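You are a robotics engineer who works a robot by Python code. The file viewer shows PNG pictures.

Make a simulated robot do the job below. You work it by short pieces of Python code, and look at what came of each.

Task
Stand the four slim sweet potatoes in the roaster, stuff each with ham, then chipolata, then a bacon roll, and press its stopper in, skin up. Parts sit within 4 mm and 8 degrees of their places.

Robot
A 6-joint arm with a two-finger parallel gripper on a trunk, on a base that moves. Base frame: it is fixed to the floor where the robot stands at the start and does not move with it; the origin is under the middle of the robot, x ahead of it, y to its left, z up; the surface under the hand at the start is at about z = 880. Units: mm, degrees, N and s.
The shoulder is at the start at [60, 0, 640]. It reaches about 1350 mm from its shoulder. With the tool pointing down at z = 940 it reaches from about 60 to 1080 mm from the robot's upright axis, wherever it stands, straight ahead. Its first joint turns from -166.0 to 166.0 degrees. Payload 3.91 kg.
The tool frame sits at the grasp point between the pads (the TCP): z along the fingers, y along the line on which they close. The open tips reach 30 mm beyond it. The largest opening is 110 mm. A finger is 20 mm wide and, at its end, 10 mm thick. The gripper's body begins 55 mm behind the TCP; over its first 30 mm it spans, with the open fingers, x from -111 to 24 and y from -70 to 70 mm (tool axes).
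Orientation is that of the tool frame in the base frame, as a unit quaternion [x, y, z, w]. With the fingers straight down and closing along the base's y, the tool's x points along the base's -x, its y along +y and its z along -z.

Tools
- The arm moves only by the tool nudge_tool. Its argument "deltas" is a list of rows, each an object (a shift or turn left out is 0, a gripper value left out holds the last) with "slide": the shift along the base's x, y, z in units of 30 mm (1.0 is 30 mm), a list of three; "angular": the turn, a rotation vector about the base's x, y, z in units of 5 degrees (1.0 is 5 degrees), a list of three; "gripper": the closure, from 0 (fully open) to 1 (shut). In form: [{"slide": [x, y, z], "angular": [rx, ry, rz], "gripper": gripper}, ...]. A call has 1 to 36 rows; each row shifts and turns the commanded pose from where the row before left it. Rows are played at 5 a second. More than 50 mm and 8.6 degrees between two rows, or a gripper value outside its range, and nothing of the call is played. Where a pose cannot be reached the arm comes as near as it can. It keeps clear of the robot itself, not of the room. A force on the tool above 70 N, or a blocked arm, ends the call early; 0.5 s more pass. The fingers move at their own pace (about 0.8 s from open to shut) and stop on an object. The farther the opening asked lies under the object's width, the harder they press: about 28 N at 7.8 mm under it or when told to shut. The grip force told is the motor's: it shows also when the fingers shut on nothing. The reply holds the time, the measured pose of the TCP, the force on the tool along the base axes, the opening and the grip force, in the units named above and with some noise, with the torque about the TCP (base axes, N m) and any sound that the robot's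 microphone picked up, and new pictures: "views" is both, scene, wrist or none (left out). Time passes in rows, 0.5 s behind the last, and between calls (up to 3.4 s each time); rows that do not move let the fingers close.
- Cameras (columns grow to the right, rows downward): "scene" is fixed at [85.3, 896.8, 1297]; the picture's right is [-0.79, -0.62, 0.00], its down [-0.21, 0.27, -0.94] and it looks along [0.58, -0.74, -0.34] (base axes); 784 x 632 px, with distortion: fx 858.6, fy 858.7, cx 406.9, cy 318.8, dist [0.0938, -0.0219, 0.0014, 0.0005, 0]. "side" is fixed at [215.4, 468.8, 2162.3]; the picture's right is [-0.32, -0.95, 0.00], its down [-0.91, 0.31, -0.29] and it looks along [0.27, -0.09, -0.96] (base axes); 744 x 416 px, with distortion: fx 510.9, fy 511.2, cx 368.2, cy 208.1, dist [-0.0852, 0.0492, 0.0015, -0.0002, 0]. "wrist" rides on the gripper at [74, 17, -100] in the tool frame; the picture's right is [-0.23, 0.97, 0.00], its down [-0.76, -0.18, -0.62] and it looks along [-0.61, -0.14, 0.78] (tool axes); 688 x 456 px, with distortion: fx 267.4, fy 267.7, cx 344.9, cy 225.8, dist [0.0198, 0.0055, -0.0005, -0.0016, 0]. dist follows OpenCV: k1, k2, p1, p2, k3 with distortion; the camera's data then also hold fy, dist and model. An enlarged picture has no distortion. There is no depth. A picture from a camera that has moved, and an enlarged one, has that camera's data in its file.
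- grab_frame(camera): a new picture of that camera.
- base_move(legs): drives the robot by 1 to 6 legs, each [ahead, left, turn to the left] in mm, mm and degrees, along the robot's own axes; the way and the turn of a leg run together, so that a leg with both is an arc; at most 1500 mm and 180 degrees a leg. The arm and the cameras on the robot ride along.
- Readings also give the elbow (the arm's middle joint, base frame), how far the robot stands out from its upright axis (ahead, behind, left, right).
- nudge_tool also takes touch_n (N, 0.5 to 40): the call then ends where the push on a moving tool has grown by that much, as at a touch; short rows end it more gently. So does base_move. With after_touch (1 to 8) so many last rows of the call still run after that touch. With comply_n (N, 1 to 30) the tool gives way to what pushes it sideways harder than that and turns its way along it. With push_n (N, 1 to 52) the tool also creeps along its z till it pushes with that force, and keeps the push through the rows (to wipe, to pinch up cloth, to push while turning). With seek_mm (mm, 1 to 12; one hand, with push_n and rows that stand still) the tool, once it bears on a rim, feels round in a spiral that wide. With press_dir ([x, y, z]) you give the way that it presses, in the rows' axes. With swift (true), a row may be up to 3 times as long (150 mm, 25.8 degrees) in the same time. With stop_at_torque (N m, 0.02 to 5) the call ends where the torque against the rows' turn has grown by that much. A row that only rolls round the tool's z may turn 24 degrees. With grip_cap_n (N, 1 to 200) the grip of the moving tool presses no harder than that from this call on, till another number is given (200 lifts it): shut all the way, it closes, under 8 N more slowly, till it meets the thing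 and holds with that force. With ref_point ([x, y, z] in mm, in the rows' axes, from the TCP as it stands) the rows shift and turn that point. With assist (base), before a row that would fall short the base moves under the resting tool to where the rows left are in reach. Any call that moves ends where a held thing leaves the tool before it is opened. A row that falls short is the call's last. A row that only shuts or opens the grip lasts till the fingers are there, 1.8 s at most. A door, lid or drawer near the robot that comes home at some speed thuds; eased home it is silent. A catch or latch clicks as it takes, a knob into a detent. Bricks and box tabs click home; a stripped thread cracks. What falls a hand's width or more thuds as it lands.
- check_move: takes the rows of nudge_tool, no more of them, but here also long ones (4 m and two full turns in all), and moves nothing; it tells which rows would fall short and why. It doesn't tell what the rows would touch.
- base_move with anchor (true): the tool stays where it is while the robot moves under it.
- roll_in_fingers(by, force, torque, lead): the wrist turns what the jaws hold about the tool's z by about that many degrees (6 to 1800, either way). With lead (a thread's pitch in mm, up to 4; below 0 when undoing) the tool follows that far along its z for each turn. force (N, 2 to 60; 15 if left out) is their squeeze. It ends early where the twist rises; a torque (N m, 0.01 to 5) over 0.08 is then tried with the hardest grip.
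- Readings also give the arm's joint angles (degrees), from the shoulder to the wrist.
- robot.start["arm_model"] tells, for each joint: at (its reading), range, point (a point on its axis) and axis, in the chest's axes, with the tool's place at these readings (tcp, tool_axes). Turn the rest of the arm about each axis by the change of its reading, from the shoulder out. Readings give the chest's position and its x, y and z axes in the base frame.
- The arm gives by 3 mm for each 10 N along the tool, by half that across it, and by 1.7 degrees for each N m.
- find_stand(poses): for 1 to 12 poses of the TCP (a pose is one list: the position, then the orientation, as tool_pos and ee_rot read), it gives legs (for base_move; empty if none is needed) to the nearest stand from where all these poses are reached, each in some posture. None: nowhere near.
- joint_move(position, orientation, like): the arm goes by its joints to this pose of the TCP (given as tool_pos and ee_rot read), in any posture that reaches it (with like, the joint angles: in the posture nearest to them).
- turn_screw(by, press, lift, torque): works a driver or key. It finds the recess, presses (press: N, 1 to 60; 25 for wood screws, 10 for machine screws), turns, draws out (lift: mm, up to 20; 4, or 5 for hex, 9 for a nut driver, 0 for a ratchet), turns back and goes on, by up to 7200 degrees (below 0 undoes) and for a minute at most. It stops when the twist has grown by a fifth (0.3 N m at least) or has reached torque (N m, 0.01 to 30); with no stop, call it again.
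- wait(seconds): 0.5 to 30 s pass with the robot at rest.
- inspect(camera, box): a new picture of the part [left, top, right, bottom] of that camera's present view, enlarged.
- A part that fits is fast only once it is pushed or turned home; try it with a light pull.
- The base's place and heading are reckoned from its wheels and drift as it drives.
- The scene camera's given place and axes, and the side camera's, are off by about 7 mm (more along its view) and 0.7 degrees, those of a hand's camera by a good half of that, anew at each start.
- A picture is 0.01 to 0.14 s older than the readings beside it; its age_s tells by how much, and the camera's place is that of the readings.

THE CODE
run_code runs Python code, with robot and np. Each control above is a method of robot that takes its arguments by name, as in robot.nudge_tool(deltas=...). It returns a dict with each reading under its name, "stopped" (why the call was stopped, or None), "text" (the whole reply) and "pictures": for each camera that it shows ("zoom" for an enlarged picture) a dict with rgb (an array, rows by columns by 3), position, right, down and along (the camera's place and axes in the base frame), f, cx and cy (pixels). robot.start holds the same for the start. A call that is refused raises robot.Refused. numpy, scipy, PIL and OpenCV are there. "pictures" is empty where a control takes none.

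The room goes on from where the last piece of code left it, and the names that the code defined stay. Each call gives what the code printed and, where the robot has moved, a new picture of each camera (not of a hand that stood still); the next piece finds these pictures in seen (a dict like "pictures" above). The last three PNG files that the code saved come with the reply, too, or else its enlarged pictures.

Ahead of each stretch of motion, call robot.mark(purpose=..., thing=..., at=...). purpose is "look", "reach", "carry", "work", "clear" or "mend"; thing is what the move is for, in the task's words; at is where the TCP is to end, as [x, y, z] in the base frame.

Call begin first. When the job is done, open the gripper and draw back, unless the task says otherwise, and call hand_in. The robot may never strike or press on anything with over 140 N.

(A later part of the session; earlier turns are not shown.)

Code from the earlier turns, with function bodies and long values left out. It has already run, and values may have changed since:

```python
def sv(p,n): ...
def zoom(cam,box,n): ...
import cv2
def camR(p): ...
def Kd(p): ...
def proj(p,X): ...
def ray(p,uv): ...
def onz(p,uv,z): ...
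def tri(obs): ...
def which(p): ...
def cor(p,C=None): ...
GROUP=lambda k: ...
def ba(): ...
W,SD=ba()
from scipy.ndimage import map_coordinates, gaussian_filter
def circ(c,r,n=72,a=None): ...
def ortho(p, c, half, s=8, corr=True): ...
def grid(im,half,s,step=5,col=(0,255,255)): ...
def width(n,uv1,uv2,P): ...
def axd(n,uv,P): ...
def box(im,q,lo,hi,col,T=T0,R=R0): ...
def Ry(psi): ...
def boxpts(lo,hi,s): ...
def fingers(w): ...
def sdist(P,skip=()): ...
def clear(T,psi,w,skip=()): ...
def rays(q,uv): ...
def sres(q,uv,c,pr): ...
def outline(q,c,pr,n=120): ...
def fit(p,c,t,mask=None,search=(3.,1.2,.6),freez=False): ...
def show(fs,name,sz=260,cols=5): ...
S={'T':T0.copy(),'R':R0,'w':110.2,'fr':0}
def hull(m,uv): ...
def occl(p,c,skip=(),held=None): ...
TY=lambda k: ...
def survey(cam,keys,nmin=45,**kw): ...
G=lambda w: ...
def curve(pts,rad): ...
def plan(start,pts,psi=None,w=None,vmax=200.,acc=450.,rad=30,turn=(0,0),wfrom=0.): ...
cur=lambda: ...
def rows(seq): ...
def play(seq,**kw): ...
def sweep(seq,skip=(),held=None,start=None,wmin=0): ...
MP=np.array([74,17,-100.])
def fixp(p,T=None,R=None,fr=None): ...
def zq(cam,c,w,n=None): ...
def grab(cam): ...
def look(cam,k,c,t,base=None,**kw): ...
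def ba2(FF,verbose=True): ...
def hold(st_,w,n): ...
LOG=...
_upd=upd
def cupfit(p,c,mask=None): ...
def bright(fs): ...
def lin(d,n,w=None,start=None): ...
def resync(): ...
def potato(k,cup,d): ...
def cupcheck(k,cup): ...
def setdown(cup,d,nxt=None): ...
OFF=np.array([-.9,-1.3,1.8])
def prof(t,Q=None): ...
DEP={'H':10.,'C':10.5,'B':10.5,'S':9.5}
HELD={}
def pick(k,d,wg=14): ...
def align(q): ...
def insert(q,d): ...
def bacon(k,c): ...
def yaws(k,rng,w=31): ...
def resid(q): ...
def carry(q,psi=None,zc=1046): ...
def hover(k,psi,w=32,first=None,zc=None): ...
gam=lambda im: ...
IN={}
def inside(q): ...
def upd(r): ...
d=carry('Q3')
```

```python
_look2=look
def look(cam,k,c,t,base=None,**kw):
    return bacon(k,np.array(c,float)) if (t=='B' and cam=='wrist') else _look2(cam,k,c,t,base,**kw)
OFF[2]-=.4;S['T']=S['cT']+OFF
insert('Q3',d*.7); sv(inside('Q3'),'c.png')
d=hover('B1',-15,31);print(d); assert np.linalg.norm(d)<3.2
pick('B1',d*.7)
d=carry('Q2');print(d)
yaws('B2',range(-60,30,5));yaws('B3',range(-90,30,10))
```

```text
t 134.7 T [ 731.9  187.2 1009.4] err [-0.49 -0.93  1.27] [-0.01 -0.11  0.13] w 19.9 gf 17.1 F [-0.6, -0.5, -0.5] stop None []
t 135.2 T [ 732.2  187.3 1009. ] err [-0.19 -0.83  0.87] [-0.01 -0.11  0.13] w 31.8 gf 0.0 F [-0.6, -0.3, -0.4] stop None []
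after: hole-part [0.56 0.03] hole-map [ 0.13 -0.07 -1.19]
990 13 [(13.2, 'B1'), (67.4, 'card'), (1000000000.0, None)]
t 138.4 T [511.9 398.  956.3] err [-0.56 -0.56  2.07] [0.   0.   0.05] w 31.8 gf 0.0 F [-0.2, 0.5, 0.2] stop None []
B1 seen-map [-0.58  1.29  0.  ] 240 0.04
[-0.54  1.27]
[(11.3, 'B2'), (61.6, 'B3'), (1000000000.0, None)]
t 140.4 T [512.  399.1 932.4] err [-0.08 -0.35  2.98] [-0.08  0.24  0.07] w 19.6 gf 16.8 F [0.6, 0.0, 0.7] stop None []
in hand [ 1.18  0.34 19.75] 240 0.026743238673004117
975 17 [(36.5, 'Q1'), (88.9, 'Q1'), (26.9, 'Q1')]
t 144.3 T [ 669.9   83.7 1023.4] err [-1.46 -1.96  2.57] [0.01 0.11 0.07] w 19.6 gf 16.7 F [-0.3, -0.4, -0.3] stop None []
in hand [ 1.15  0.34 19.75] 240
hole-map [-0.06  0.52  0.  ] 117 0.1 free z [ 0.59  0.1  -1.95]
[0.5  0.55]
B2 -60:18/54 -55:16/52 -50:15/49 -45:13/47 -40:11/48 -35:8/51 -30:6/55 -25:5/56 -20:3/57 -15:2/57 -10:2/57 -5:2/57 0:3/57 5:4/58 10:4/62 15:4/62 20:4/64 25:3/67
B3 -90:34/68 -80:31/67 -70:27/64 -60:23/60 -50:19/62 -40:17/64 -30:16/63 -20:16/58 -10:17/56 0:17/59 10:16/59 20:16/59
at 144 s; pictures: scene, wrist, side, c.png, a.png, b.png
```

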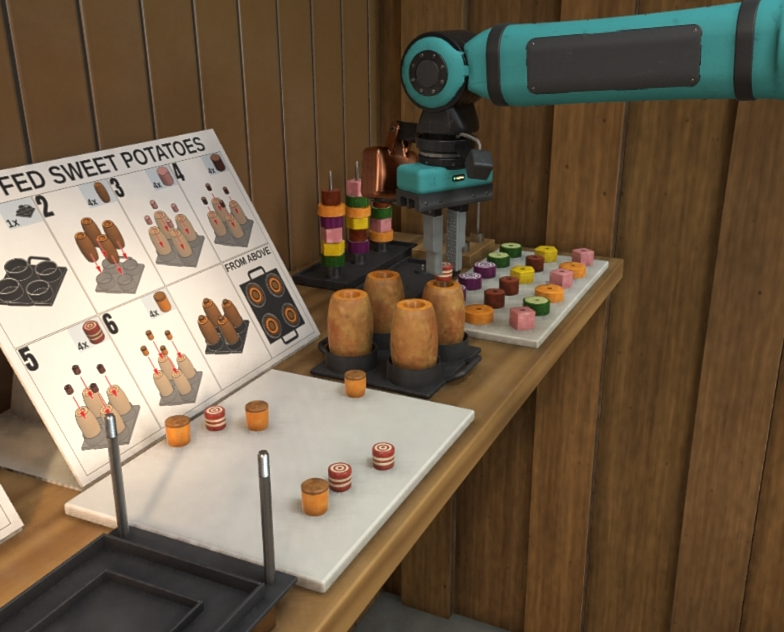

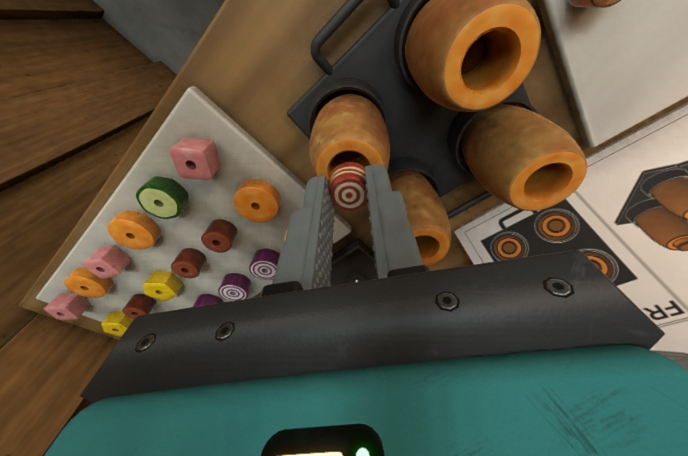

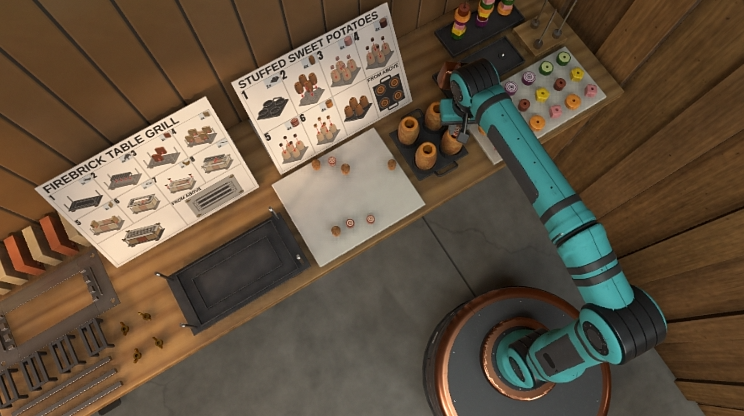

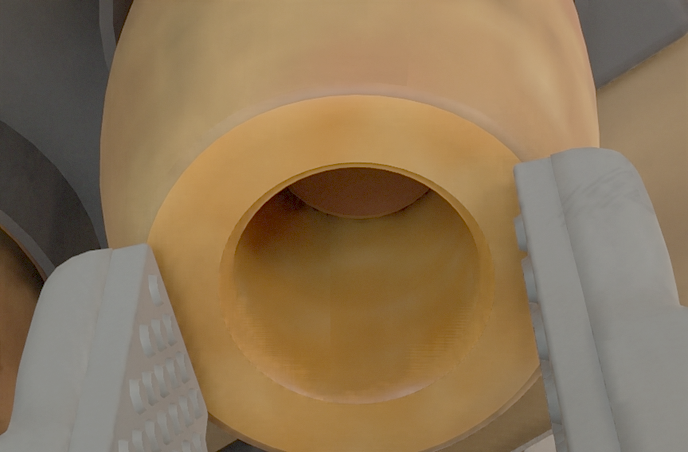

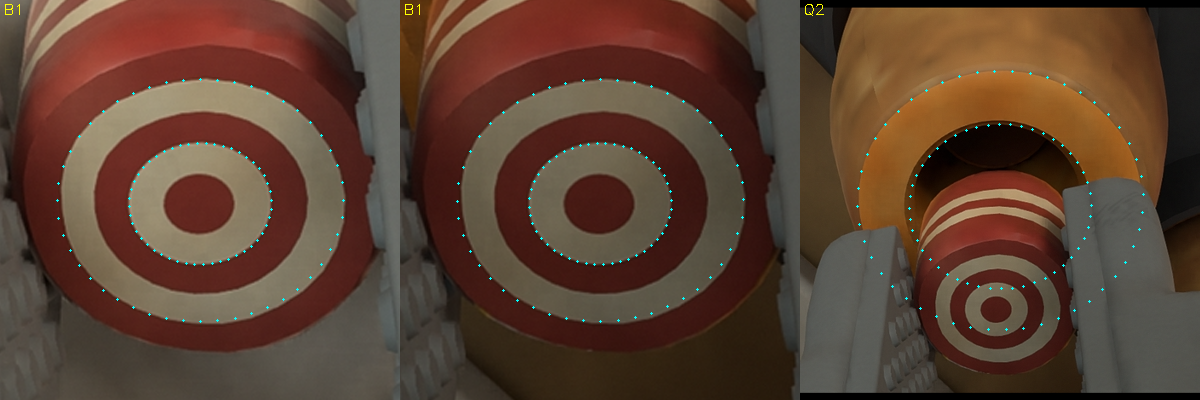

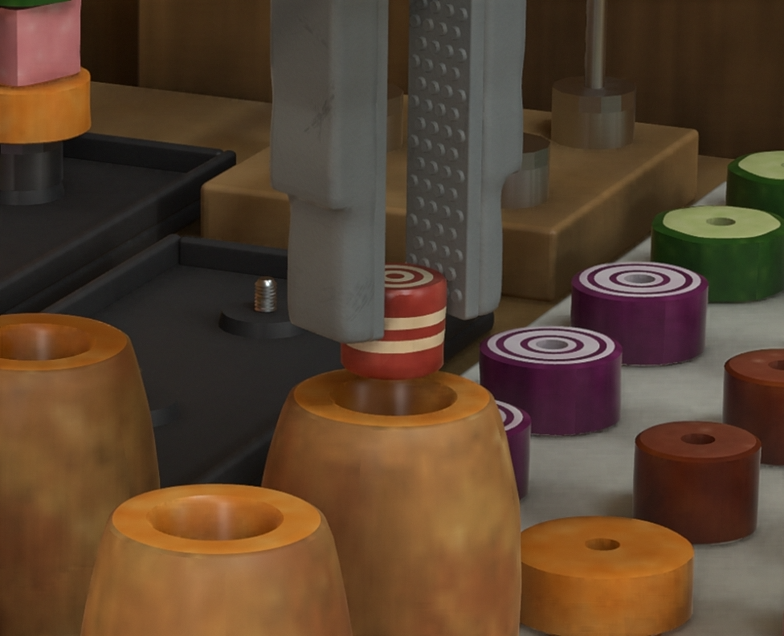

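```python
def bdepth(q):
    p,c=IN[('B',q)]; best=None
    F=bacon('x',c-[0,0,12]); F=fit(F['p'],F['c'],'bc',None,search=(.6,.4),freez=True)
    o=cor(F['p'])['position']; v=F['c']-o; t=((c-o)[:2]@v[:2])/(v[:2]@v[:2]); print(q,'bacon top by size',F['c']-c,'on the axis',o+t*v-c,F['n'],F['rms'])
insert('Q2',np.array([.4,0.])); sv(inside('Q2'),'c.png'); bdepth('Q2')
d=hover('B3',-30,31);print(d); assert np.linalg.norm(d)<3.2
pick('B3',d*.7)
d=carry('Q1',-45);print(d)
```

```text
t 145.5 T [ 672.4   85.4 1008.6] err [ 0.64 -0.26  1.4 ] [0.03 0.23 0.07] w 19.6 gf 16.7 F [-0.8, 0.2, 0.8] stop None []
t 146.1 T [ 672.7   85.  1008.3] err [ 0.94 -0.66  1.1 ] [0.04 0.34 0.07] w 31.6 gf 0.0 F [0.2, -0.2, 0.2] stop None []
after: hole-part [-0.87  0.23] hole-map [-1.    0.21 -0.03]
Q2 bacon top by size [ -1.71   0.65 -13.32] on the axis [ -0.1   -0.19 -16.93] 239 0.03697293586740138
990 13 [(12.8, 'B3'), (71.9, 'Q1'), (1000000000.0, None)]
t 149.2 T [540.9 354.8 955.5] err [-0.83 -1.08  1.7 ] [-0.14 -0.08 -0.16] w 31.6 gf 0.0 F [0.0, -0.7, -0.4] stop None []
B3 seen-map [-0.44  0.66  0.  ] 240 0.04
[-0.39  0.69]
[(14.2, 'B2'), (61.6, 'S2'), (1000000000.0, None)]
t 151.1 T [540.4 355.  931.4] err [-1.05 -1.36  1.9 ] [-0.22  0.06 -0.16] w 19.6 gf 16.8 F [-0.6, 0.0, 0.8] stop None []
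in hand [-0.08  0.17 19.48] 240 0.04970827731110814
975 13 [(36.7, 'Q1'), (68.4, 'Q1'), (27.4, 'Q1')]
t 154.1 T [ 650.5  168.2 1022.8] err [-1.12 -0.24  1.89] [ 0.06 -0.15 -0.03] w 19.6 gf 16.4 F [0.1, -0.2, -0.2] stop None []
in hand [-0.08  0.17 19.48] 240
hole-map [0.37 0.2  0.  ] 108 0.06 free z [ 0.74 -0.62 -2.06]
[0.81 0.22]
at 154 s; pictures: scene, wrist, side, c.png, a.png, b.png
```

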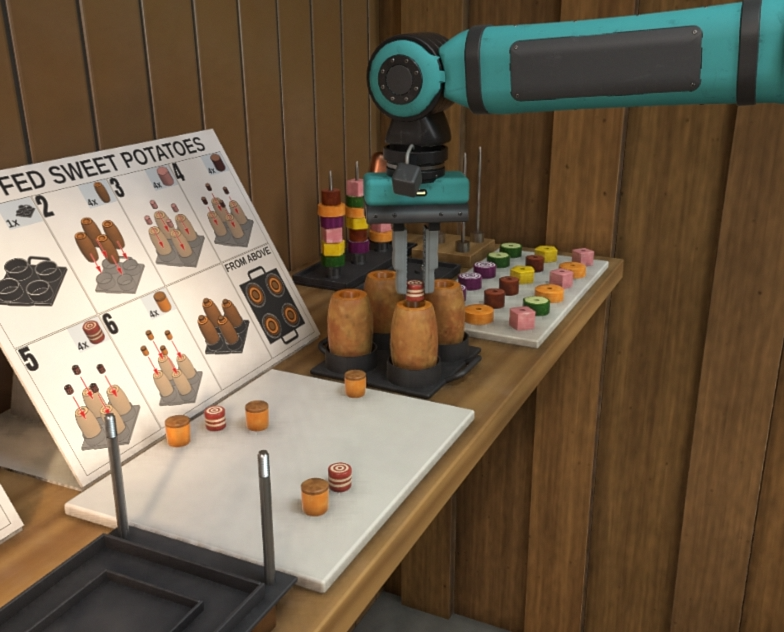

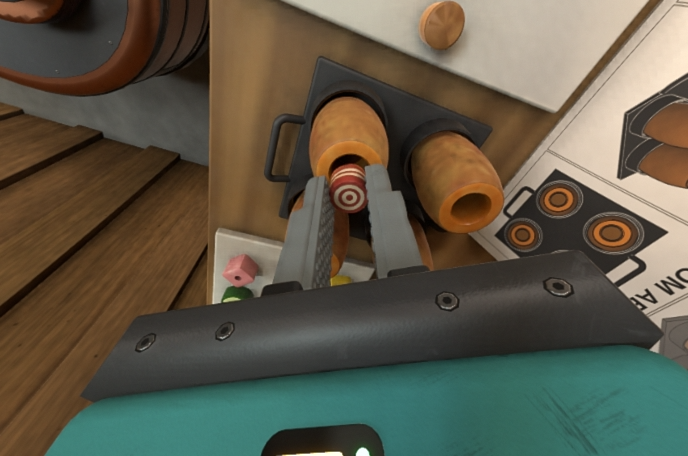

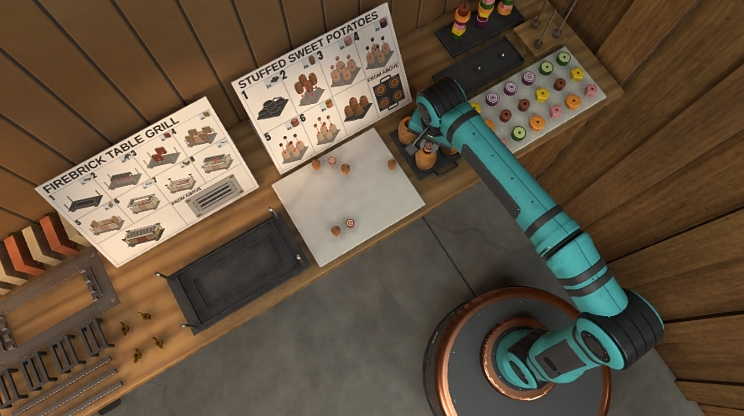

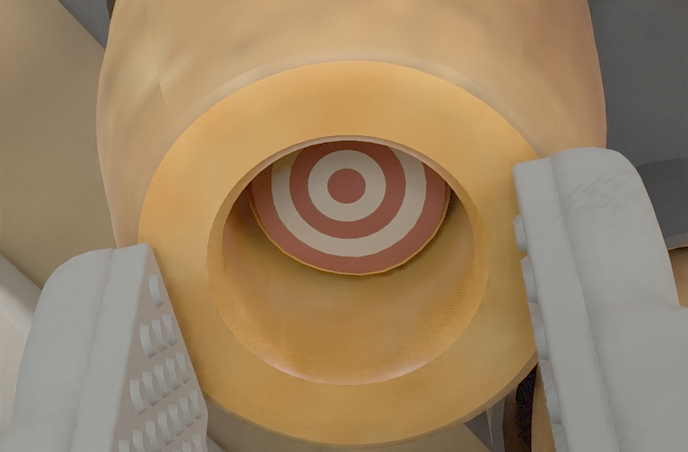

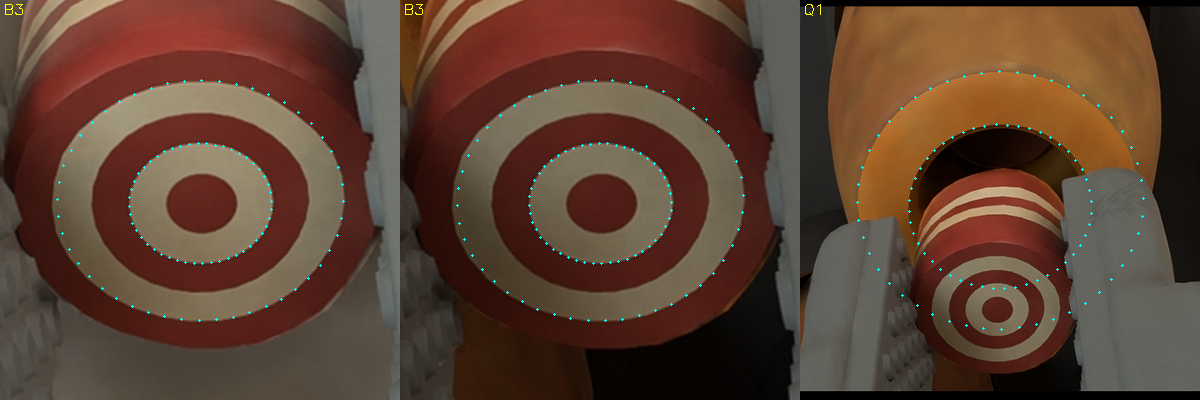

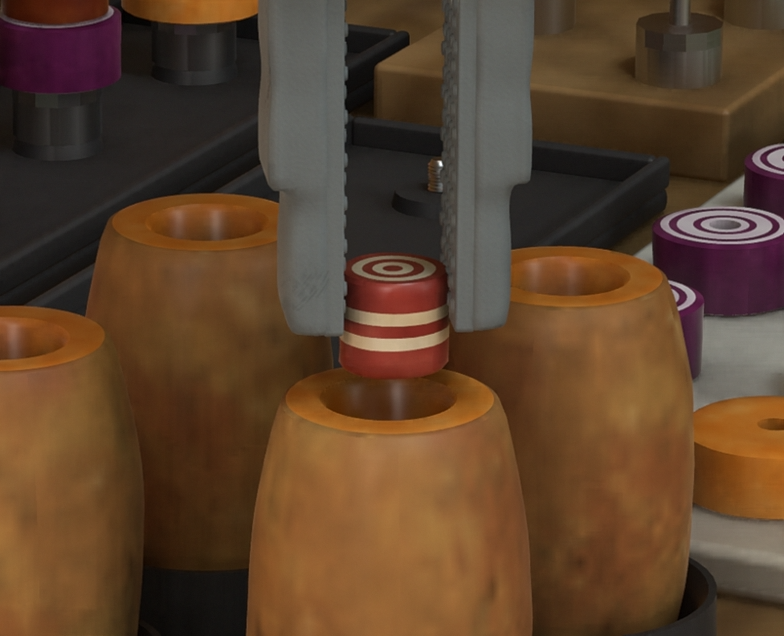

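```python
insert('Q1',d*.7); sv(inside('Q1'),'c.png'); bdepth('Q1')
d=hover('B2',-60,31);print(d); assert np.linalg.norm(d)<3.2
Fs=survey('side',['Q1','Q2','Q3','Q4'])
pick('B2',d*.7)
d=carry('Q4',-80);print(d)
yaws('B4',range(-125,-80,5))
```

```text
t 155.3 T [ 651.1  167.4 1010.1] err [-1.09 -1.19  2.35] [ 0.    0.   -0.03] w 19.6 gf 17.3 F [0.0, -0.7, -0.1] stop None []
t 155.8 T [ 651.4  167.9 1008.5] err [-0.79 -0.69  0.75] [ 0.    0.   -0.03] w 31.8 gf 0.1 F [0.0, 0.1, -0.2] stop None []
after: hole-part [-0.28  0.17] hole-map [-0.2   0.23  1.47]
Q1 bacon top by size [  0.24  -0.31 -14.94] on the axis [  0.03   0.02 -14.19] 238 0.031138016373578374
990 12 [(13.0, 'B2'), (61.7, 'post1'), (1000000000.0, None)]
t 158.6 T [549.6 407.9 956.3] err [ 1.46 -1.02  2.31] [-0.24  0.27 -0.  ] w 31.8 gf 0.1 F [0.3, 0.0, -0.7] stop None []
B2 seen-map [-1.75  1.4   0.  ] 240 0.05
[-1.97  1.41]
side Q1 [651.57 167.46] d [-0.03 -0.14] 240 0.19
side Q2 [670.   85.4] d [-0.1  0. ] 236 0.19
side Q3 [733.18 187.23] d [-0.02  0.13] 239 0.21
side Q4 [751.18 103.05] d [-0.02 -0.05] 227 0.21
[(15.5, 'S1'), (51.2, 'post1'), (1000000000.0, None)]
t 160.5 T [546.2 410.3 931.3] err [-0.55  0.39  2.4 ] [ 0.1  -0.06 -0.1 ] w 19.7 gf 16.8 F [0.8, -0.7, -0.5] stop None []
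in hand [-1.47  0.2  19.46] 240 0.058392033455034686
975 17 [(35.4, 'Q1'), (71.8, 'Q1'), (26.9, 'Q3')]
t 164.2 T [ 750.6  103.9 1024. ] err [-0.35 -1.51  3.69] [-0.07 -0.09  0.23] w 19.7 gf 16.4 F [-0.4, 0.8, -0.4] stop None []
in hand [-1.47  0.21 19.46] 240
hole-map [0.09 0.09 0.  ] 105 0.08 free z [ 0.1  -0.13 -0.57]
[0.33 0.3 ]
B4 -125:15/17 -120:17/20 -115:17/23 -110:15/21 -105:13/20 -100:11/19 -95:9/19 -90:7/20 -85:6/20
at 164 s; pictures: scene, wrist, side, c.png, a.png, b.png
```

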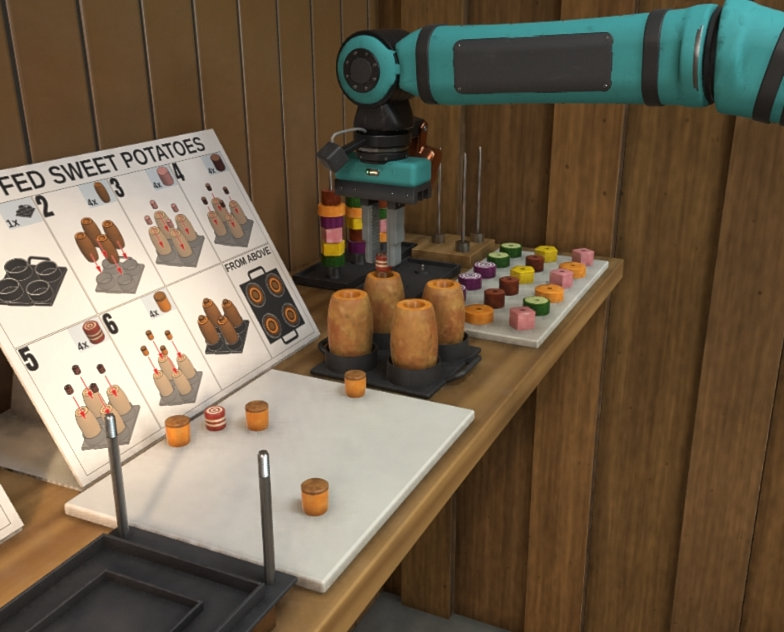

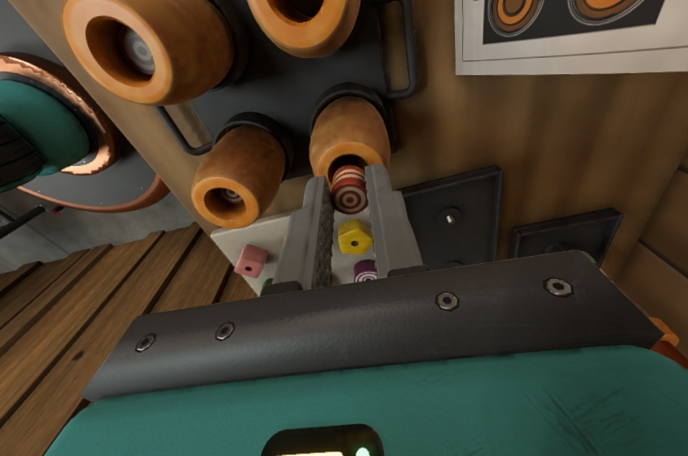

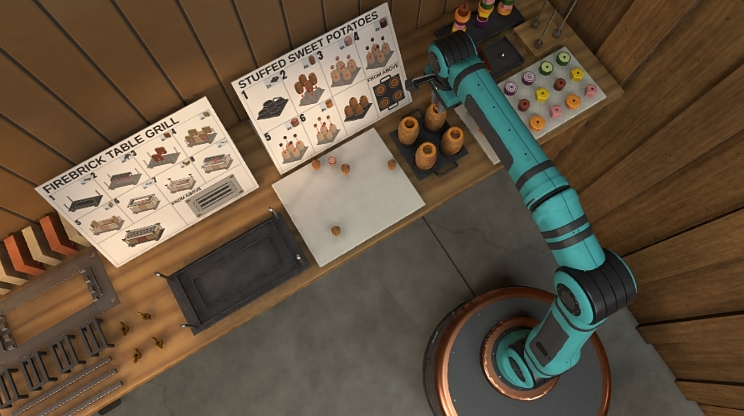

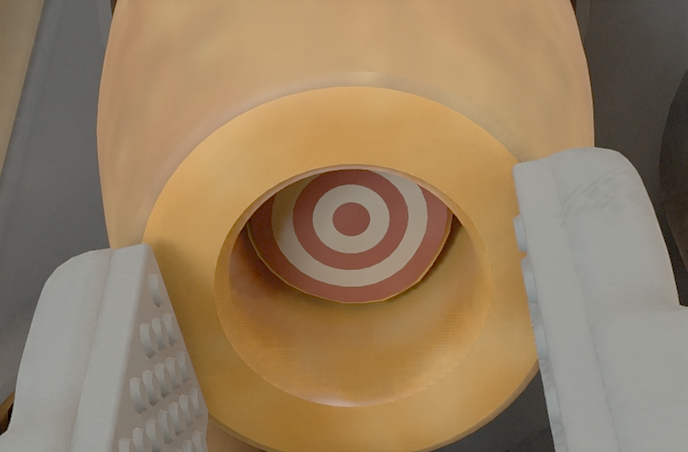

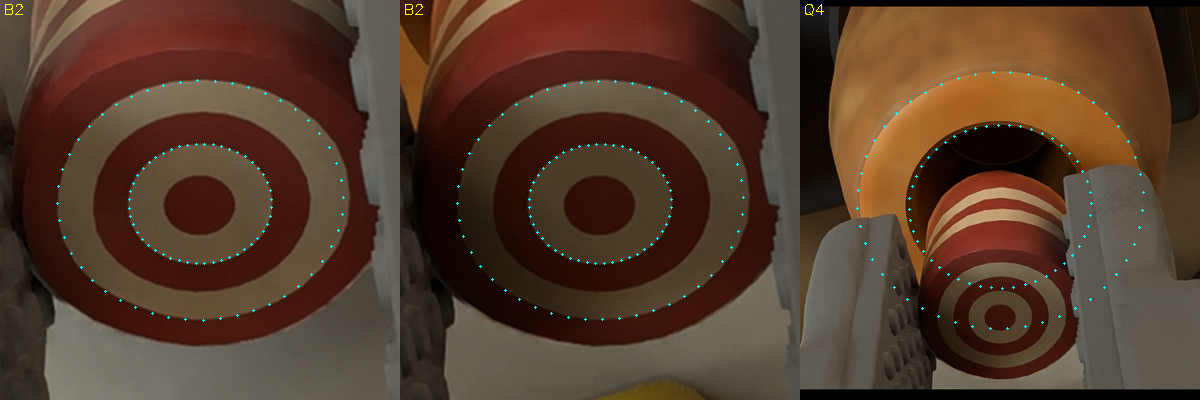

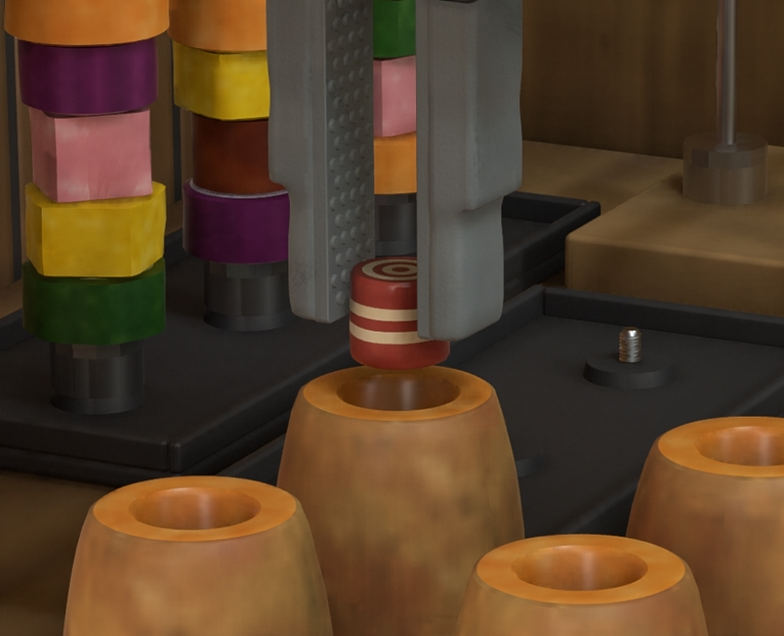

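```python
insert('Q4',d*.7); sv(inside('Q4'),'c.png'); bdepth('Q4')
d=hover('B4',-102,31);print(d); assert np.linalg.norm(d)<3.2
pick('B4',d*.6)
d=carry('Q3',-90);print(d)
```

```text
t 165.6 T [ 749.1  104.  1008.3] err [-2.08 -1.63  1.72] [-0.07 -0.09  0.23] w 19.7 gf 17.3 F [0.6, 0.9, 0.0] stop None []
t 166.1 T [ 750.3  103.7 1006.7] err [-0.88 -1.93  0.12] [-0.07 -0.09  0.23] w 31.7 gf 0.0 F [0.9, -0.9, 0.3] stop None []
after: hole-part [-0.4   0.91] hole-map [-0.49  0.83  1.49]
Q4 bacon top by size [  0.49  -0.6  -15.17] on the axis [  0.5   -0.01 -14.09] 238 0.032571104010750876
990 13 [(12.9, 'B4'), (30.2, 'card'), (1000000000.0, None)]
t 169.3 T [723.7 401.7 954.6] err [-2.49 -1.32  1.  ] [-0.25 -0.06  0.07] w 31.7 gf 0.0 F [-0.8, 0.5, -0.3] stop None []
B4 seen-map [1.8  0.17 0.  ] 240 0.04
[2.06 0.25]
[(13.2, 'S3'), (16.9, 'card'), (1000000000.0, None)]
t 171.2 T [725.1 404.4 931.5] err [-2.33  1.23  2.02] [0.41 0.04 0.14] w 20.0 gf 17.3 F [-0.2, -1.0, -0.1] stop None []
in hand [-0.63  0.14 19.51] 240 0.04429077776833333
975 13 [(24.2, 'Q3'), (48.8, 'card'), (15.0, 'Q3')]
t 174.0 T [ 733.3  188.8 1023.3] err [0.04 0.17 2.42] [-0.24  0.08 -0.24] w 20.0 gf 16.9 F [0.1, 0.1, -1.0] stop None []
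in hand [-0.65  0.12 19.51] 240
hole-map [-0.51  0.17  0.  ] 109 0.14 free z [-0.5  -0.26 -0.93]
[0.14 0.39]
at 174 s; pictures: scene, wrist, side, c.png, a.png, b.png
```

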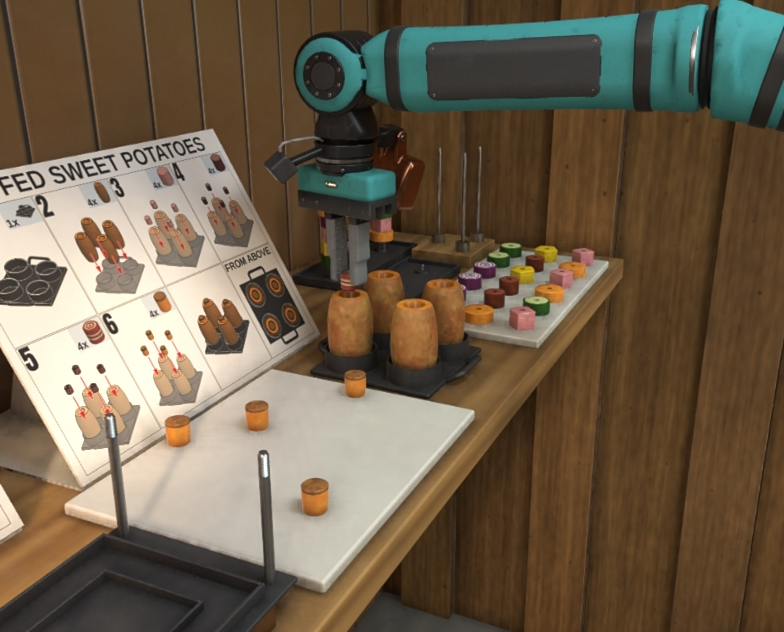

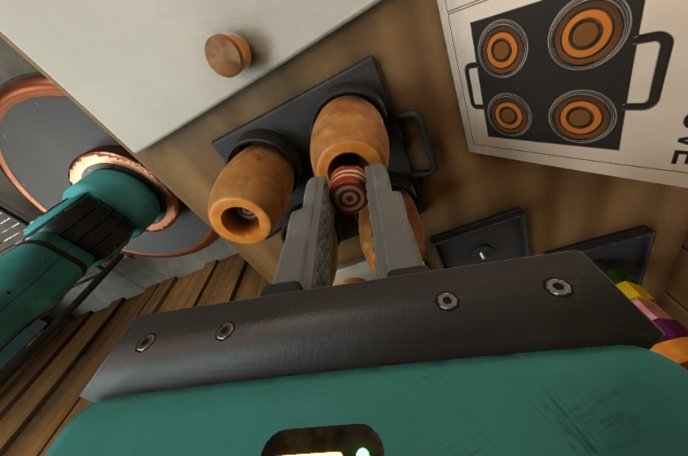

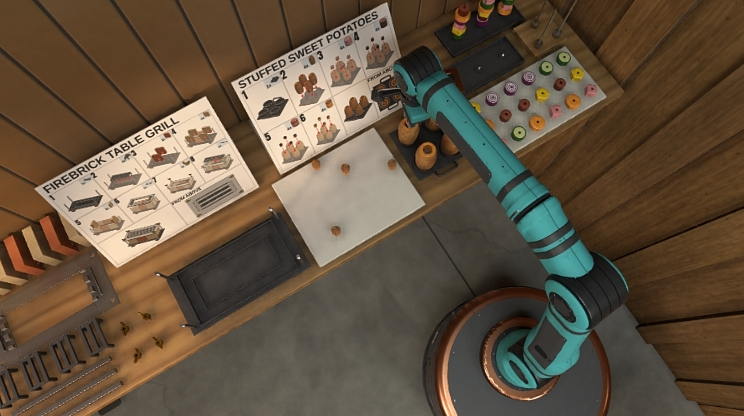

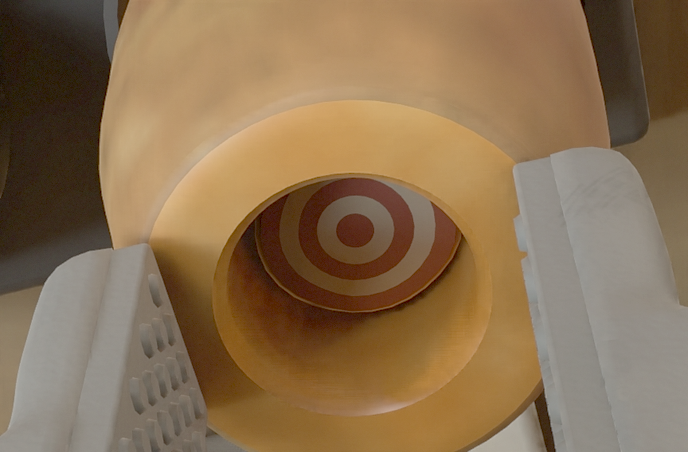

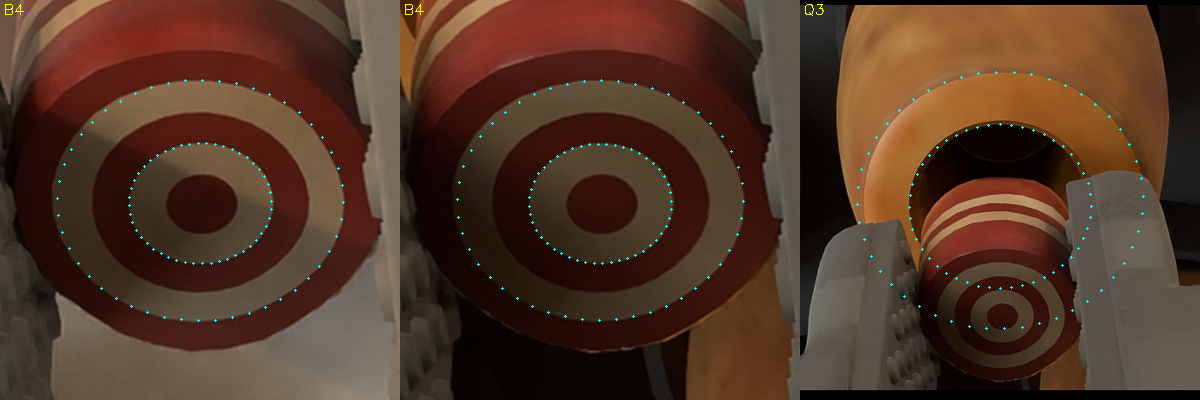

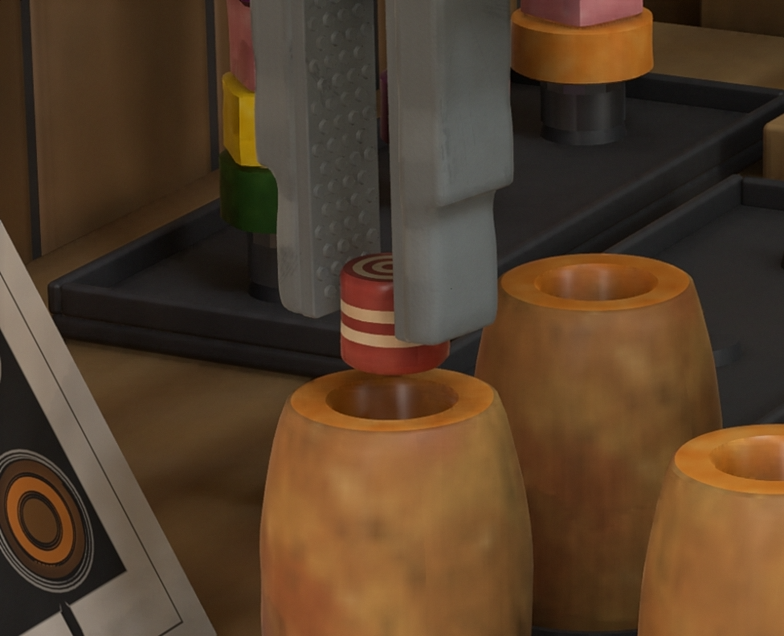

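```python
DEP['S']=8.
insert('Q3',d*.5); sv(inside('Q3'),'c.png'); bdepth('Q3')
yaws('S4',range(-120,-60,5))
d=hover('S4',-77,32);print(d); assert np.linalg.norm(d)<3.2
i1=gam(zq('side',(432,140),124)['rgb']); sv(np.hstack([gam(IN[('B','Q3')][0]['rgb'])[:417],i1]),'c.png')
```

```text
t 175.3 T [ 732.8  188.  1011.1] err [-0.53 -0.82  3.82] [-0.24  0.08 -0.24] w 20.0 gf 16.6 F [0.5, -0.8, -0.6] stop None []
t 176.2 T [ 732.3  187.8 1010.6] err [-1.03 -1.02  3.32] [ 0.   -0.16 -0.16] w 31.5 gf 0.0 F [0.0, -0.3, 1.1] stop None []
after: hole-part [ 0.64 -0.  ] hole-map [0.14 0.07 0.55]
Q3 bacon top by size [ -0.41   0.64 -14.9 ] on the axis [ -0.52   0.11 -15.93] 239 0.03818404934225669
S4 -120:11/13 -115:11/16 -110:10/14 -105:10/13 -100:10/13 -95:10/12 -90:10/13 -85:10/14 -80:11/15 -75:11/15 -70:10/14 -65:10/9
990 11 [(11.9, 'S4'), (24.8, 'card'), (1000000000.0, None)]
t 178.7 T [728.9 443.4 960.4] err [-0.2  -2.51  2.13] [0.16 0.02 0.07] w 31.5 gf 0.0 F [-0.3, 0.0, -0.5] stop None []
S4 seen-map [-1.01  0.87  0.  ] 120 0.05
[-1.13  0.96]
at 179 s; pictures: scene, wrist, side, c.png
```

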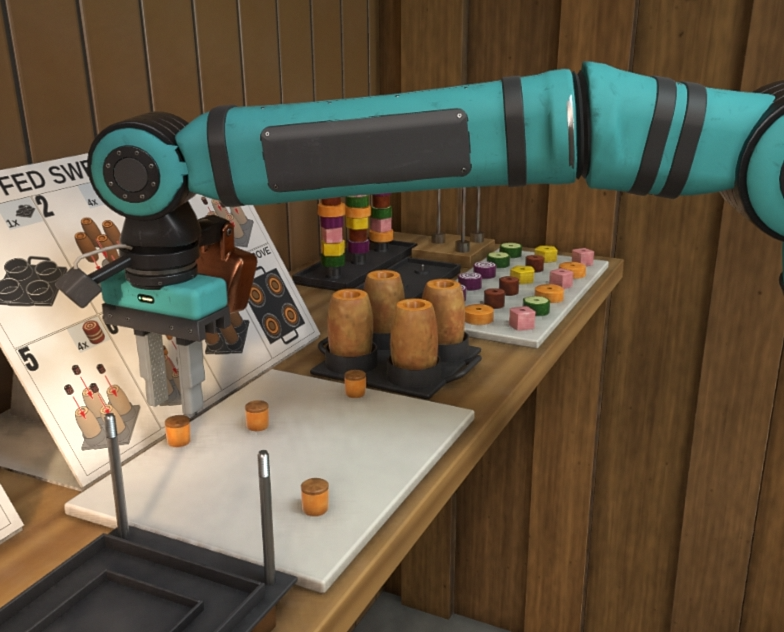

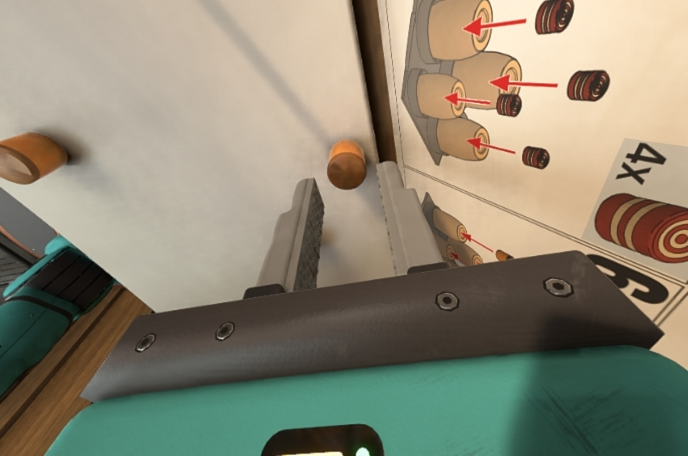

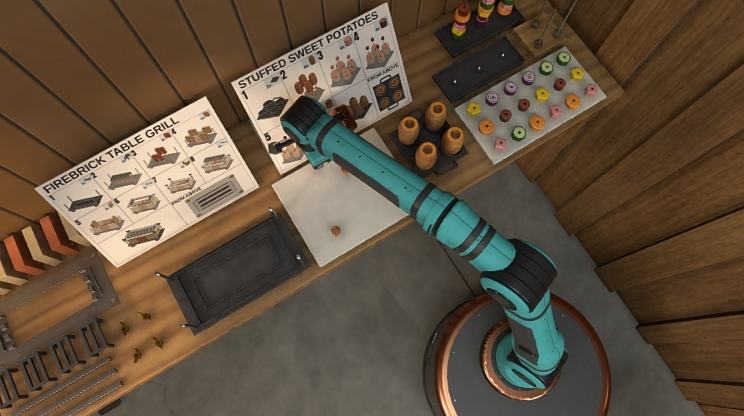

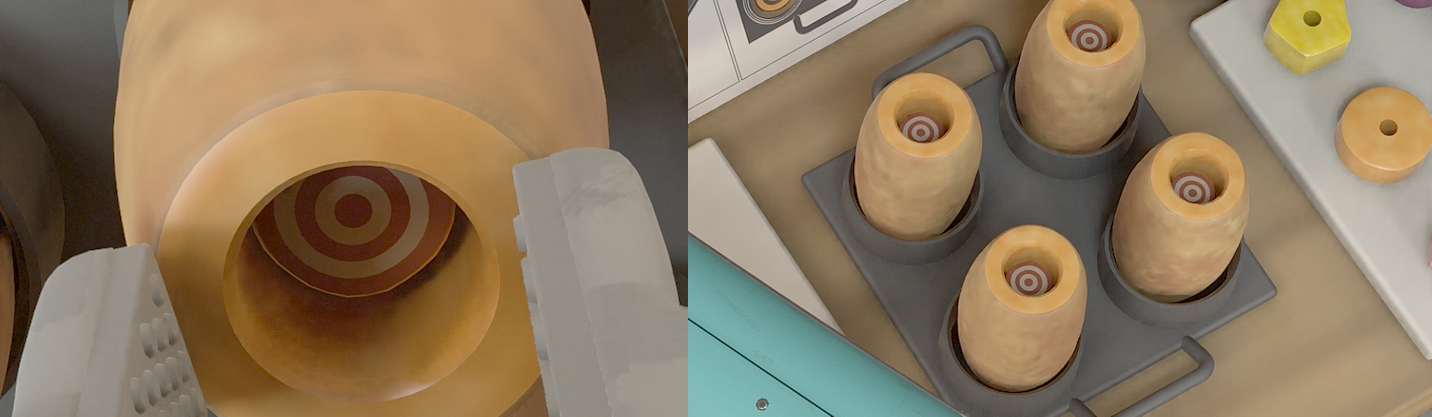

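```python
pick('S4',d*.6,wg=12.5)
d=carry('Q4',-62,zc=1052);print(d)
```

```text
[(9.2, 'card'), (14.2, 'card'), (1000000000.0, None)]
t 180.3 T [728.7 446.5 939.1] err [0.28 0.02 2.58] [0.14 0.18 0.07] w 22.1 gf 25.6 F [0.1, 0.1, 0.4] stop None []
in hand [-0.36  0.27 21.93] 69 0.03713495398250713
975 16 [(37.7, 'Q3'), (42.2, 'card'), (21.7, 'Q3')]
t 183.9 T [ 750.6  102.4 1030.4] err [-0.4  -1.79  2.94] [-0.06 -0.1  -0.26] w 22.1 gf 25.3 F [0.1, -0.1, -0.5] stop None []
in hand [-0.41  0.27 21.93] 70
hole-map [-0.66  0.91  0.  ] 122 0.27 free z [-0.62  0.76 -0.49]
[-0.32  1.27]
at 184 s; pictures: scene, wrist, side, a.png, b.png
```

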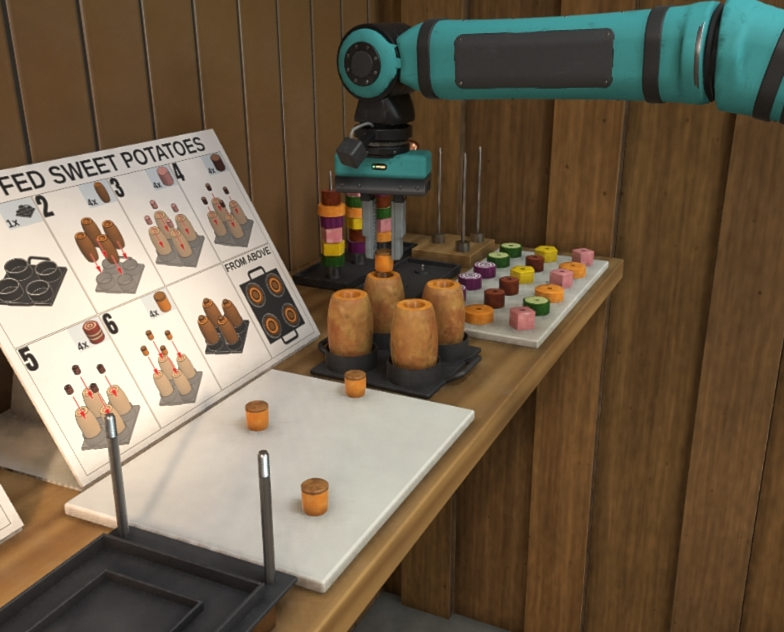

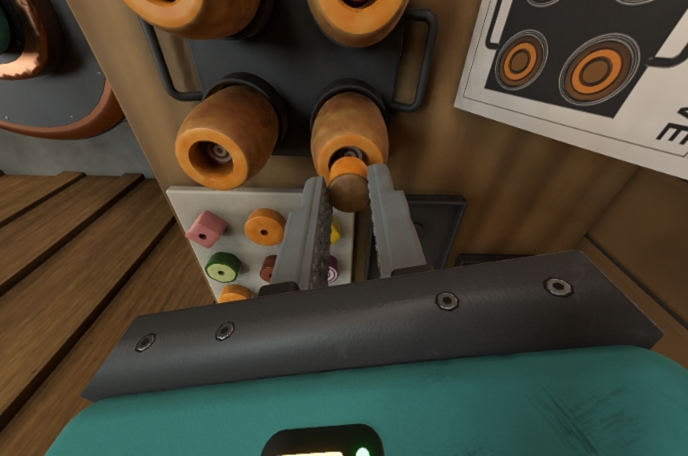

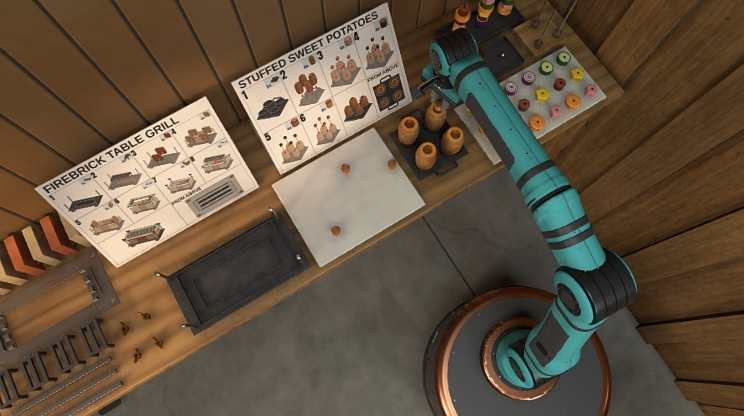

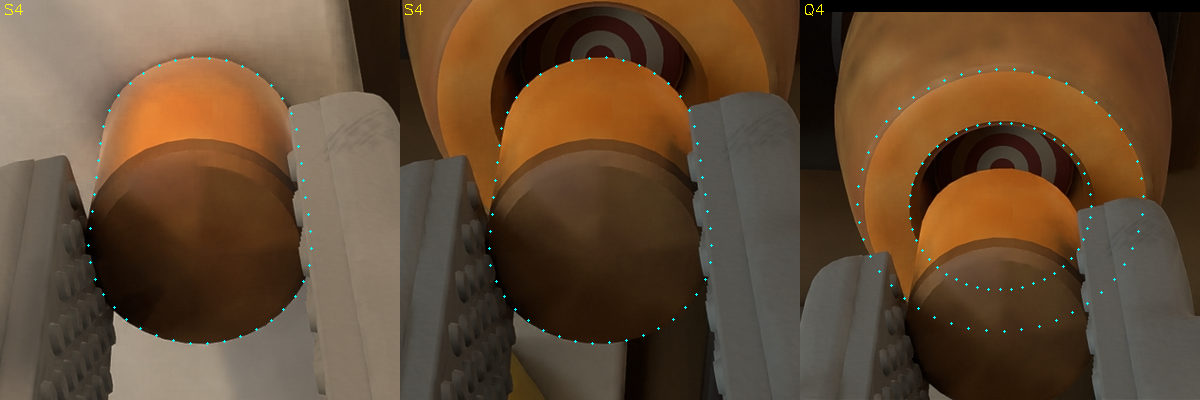

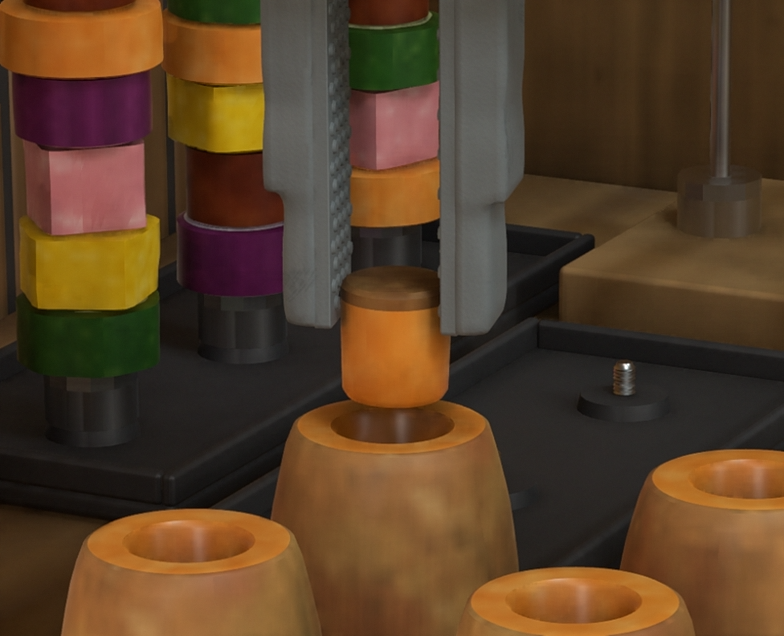

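```python
robot.mark(purpose='work',thing='stopper',at=[*W['Q4'][:2],1009])
def shot(q):
    return zq('scene',proj(cor(grab('scene')),W[q])[0],131)['rgb'][120:480,220:570]
seq=lin([d[0]*.7,d[1]*.7,-3],1); seq+=lin([0,0,-19],8,start=seq[-1])
r=play(seq,touch_n=6); print(r['text'])
sv(shot('Q4'),'a.png'); sv(zq('wrist',(348,175),115),'b.png')
```

```text
t 186.0 T [ 749.7  104.5 1010. ] err [-1.07 -0.58  4.54] [-0.06 -0.1  -0.26] w 22.1 gf 26.2 F [0.5, 0.0, 5.1] stop None ['heard: snap']
clock: 186.0
tool_pos: [749.7, 104.5, 1010.0]
ee_rot: [0.517, 0.856, 0.0, 0.001]
force: [0.5, 0.0, 5.1]
moment: [-0.01, 0.1, 0.02]
gripper_width: 22.1
grasp_force: 26.2
joint angles: [-8.6, 9.6, 0.0, 85.2, -0.1, 85.0, 70.9]
elbow: [204.2, 20.8, 1217.1]
joints allow a turn about the tool's z of: [100.0, -240.0]
robot x, y, heading: [-2.0, 0.9, 0.0]
stands out: [847.0, 305.0, 305.0, 305.0]
chest position: [63.0, 0.0, 637.9]
chest axes: [[1.0, 0.0, -0.0036], [0.0, 1.0, -0.0004], [0.0036, 0.0004, 1.0]]
heard: snap
at 186 s; pictures: scene, wrist, side, a.png, b.png
```

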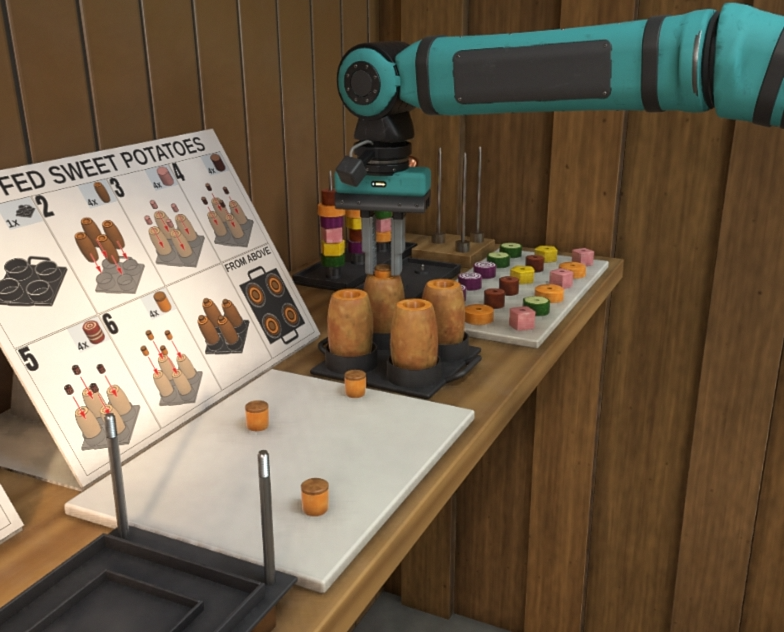

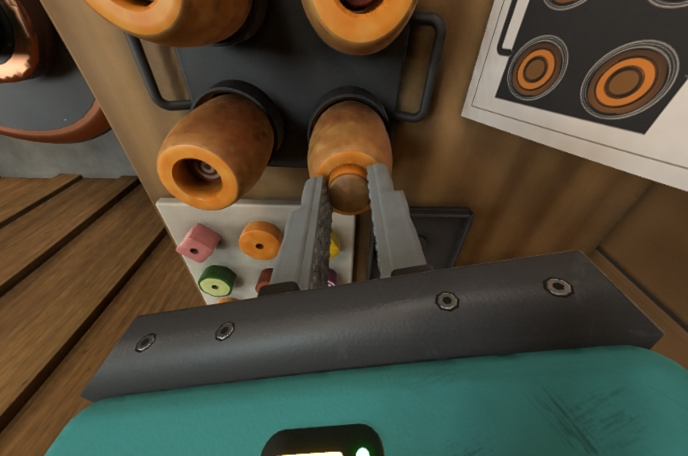

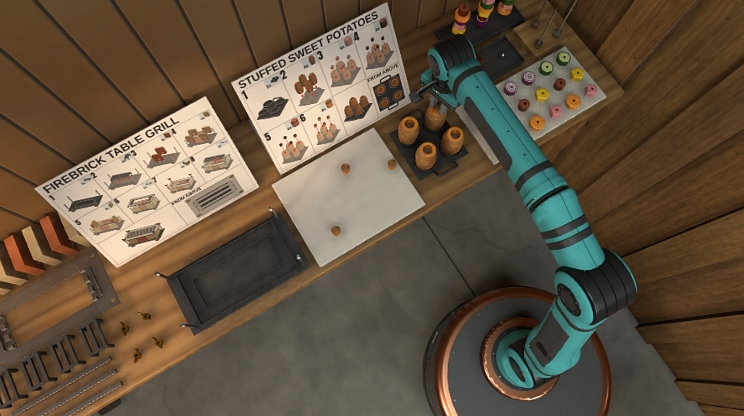

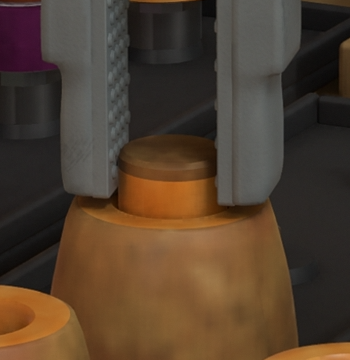

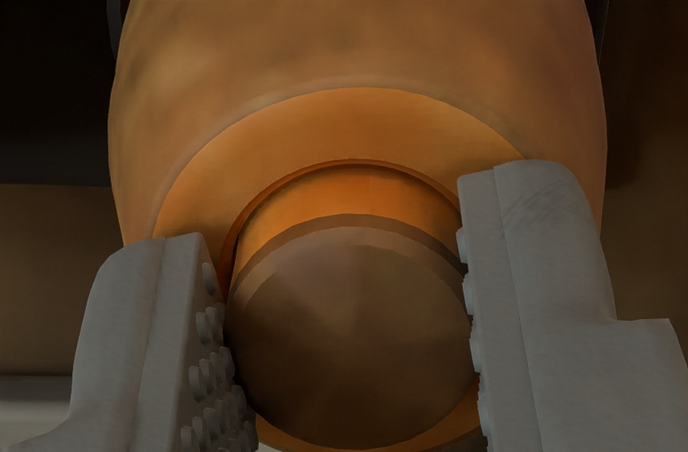

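```python
def pshift(a,b,roi):
    A,B=[cv2.cvtColor(x[roi[1]:roi[3],roi[0]:roi[2]],cv2.COLOR_RGB2GRAY).astype(np.float32) for x in (a,b)]
    A,B=[gaussian_filter(x,2)-gaussian_filter(x,10) for x in (A,B)]
    m=cv2.matchTemplate(B,A[22:-22,22:-22],cv2.TM_CCOEFF_NORMED); i,j=np.unravel_index(m.argmax(),m.shape); return (j-22)/4.8,-(i-22)/4.8,round(float(m.max()),2)
oz=2.3
r=play(lin([0,0,-2.5],2)); ia=shot('Q4')
r=play(lin([0,0,6.5],3)); ib=shot('Q4'); OFF[2]=oz
print(pshift(ia,ib,(70,232,280,358))); sv(np.hstack([ia,ib]),'a.png')
```

```text
t 186.5 T [ 750.5  105.1 1009.1] err [-0.27  0.02  6.14] [-0.1   0.06 -0.26] w 22.1 gf 25.4 F [0.7, -0.1, 10.2] stop None []
t 187.5 T [ 750.8  104.7 1009.9] err [ 0.03 -0.38  0.44] [-0.06 -0.1  -0.26] w 22.1 gf 25.3 F [0.4, 0.3, -1.1] stop None []
(np.float64(-0.4166666666666667), np.float64(0.20833333333333334), 0.98)
at 188 s; pictures: scene, wrist, side, a.png
```

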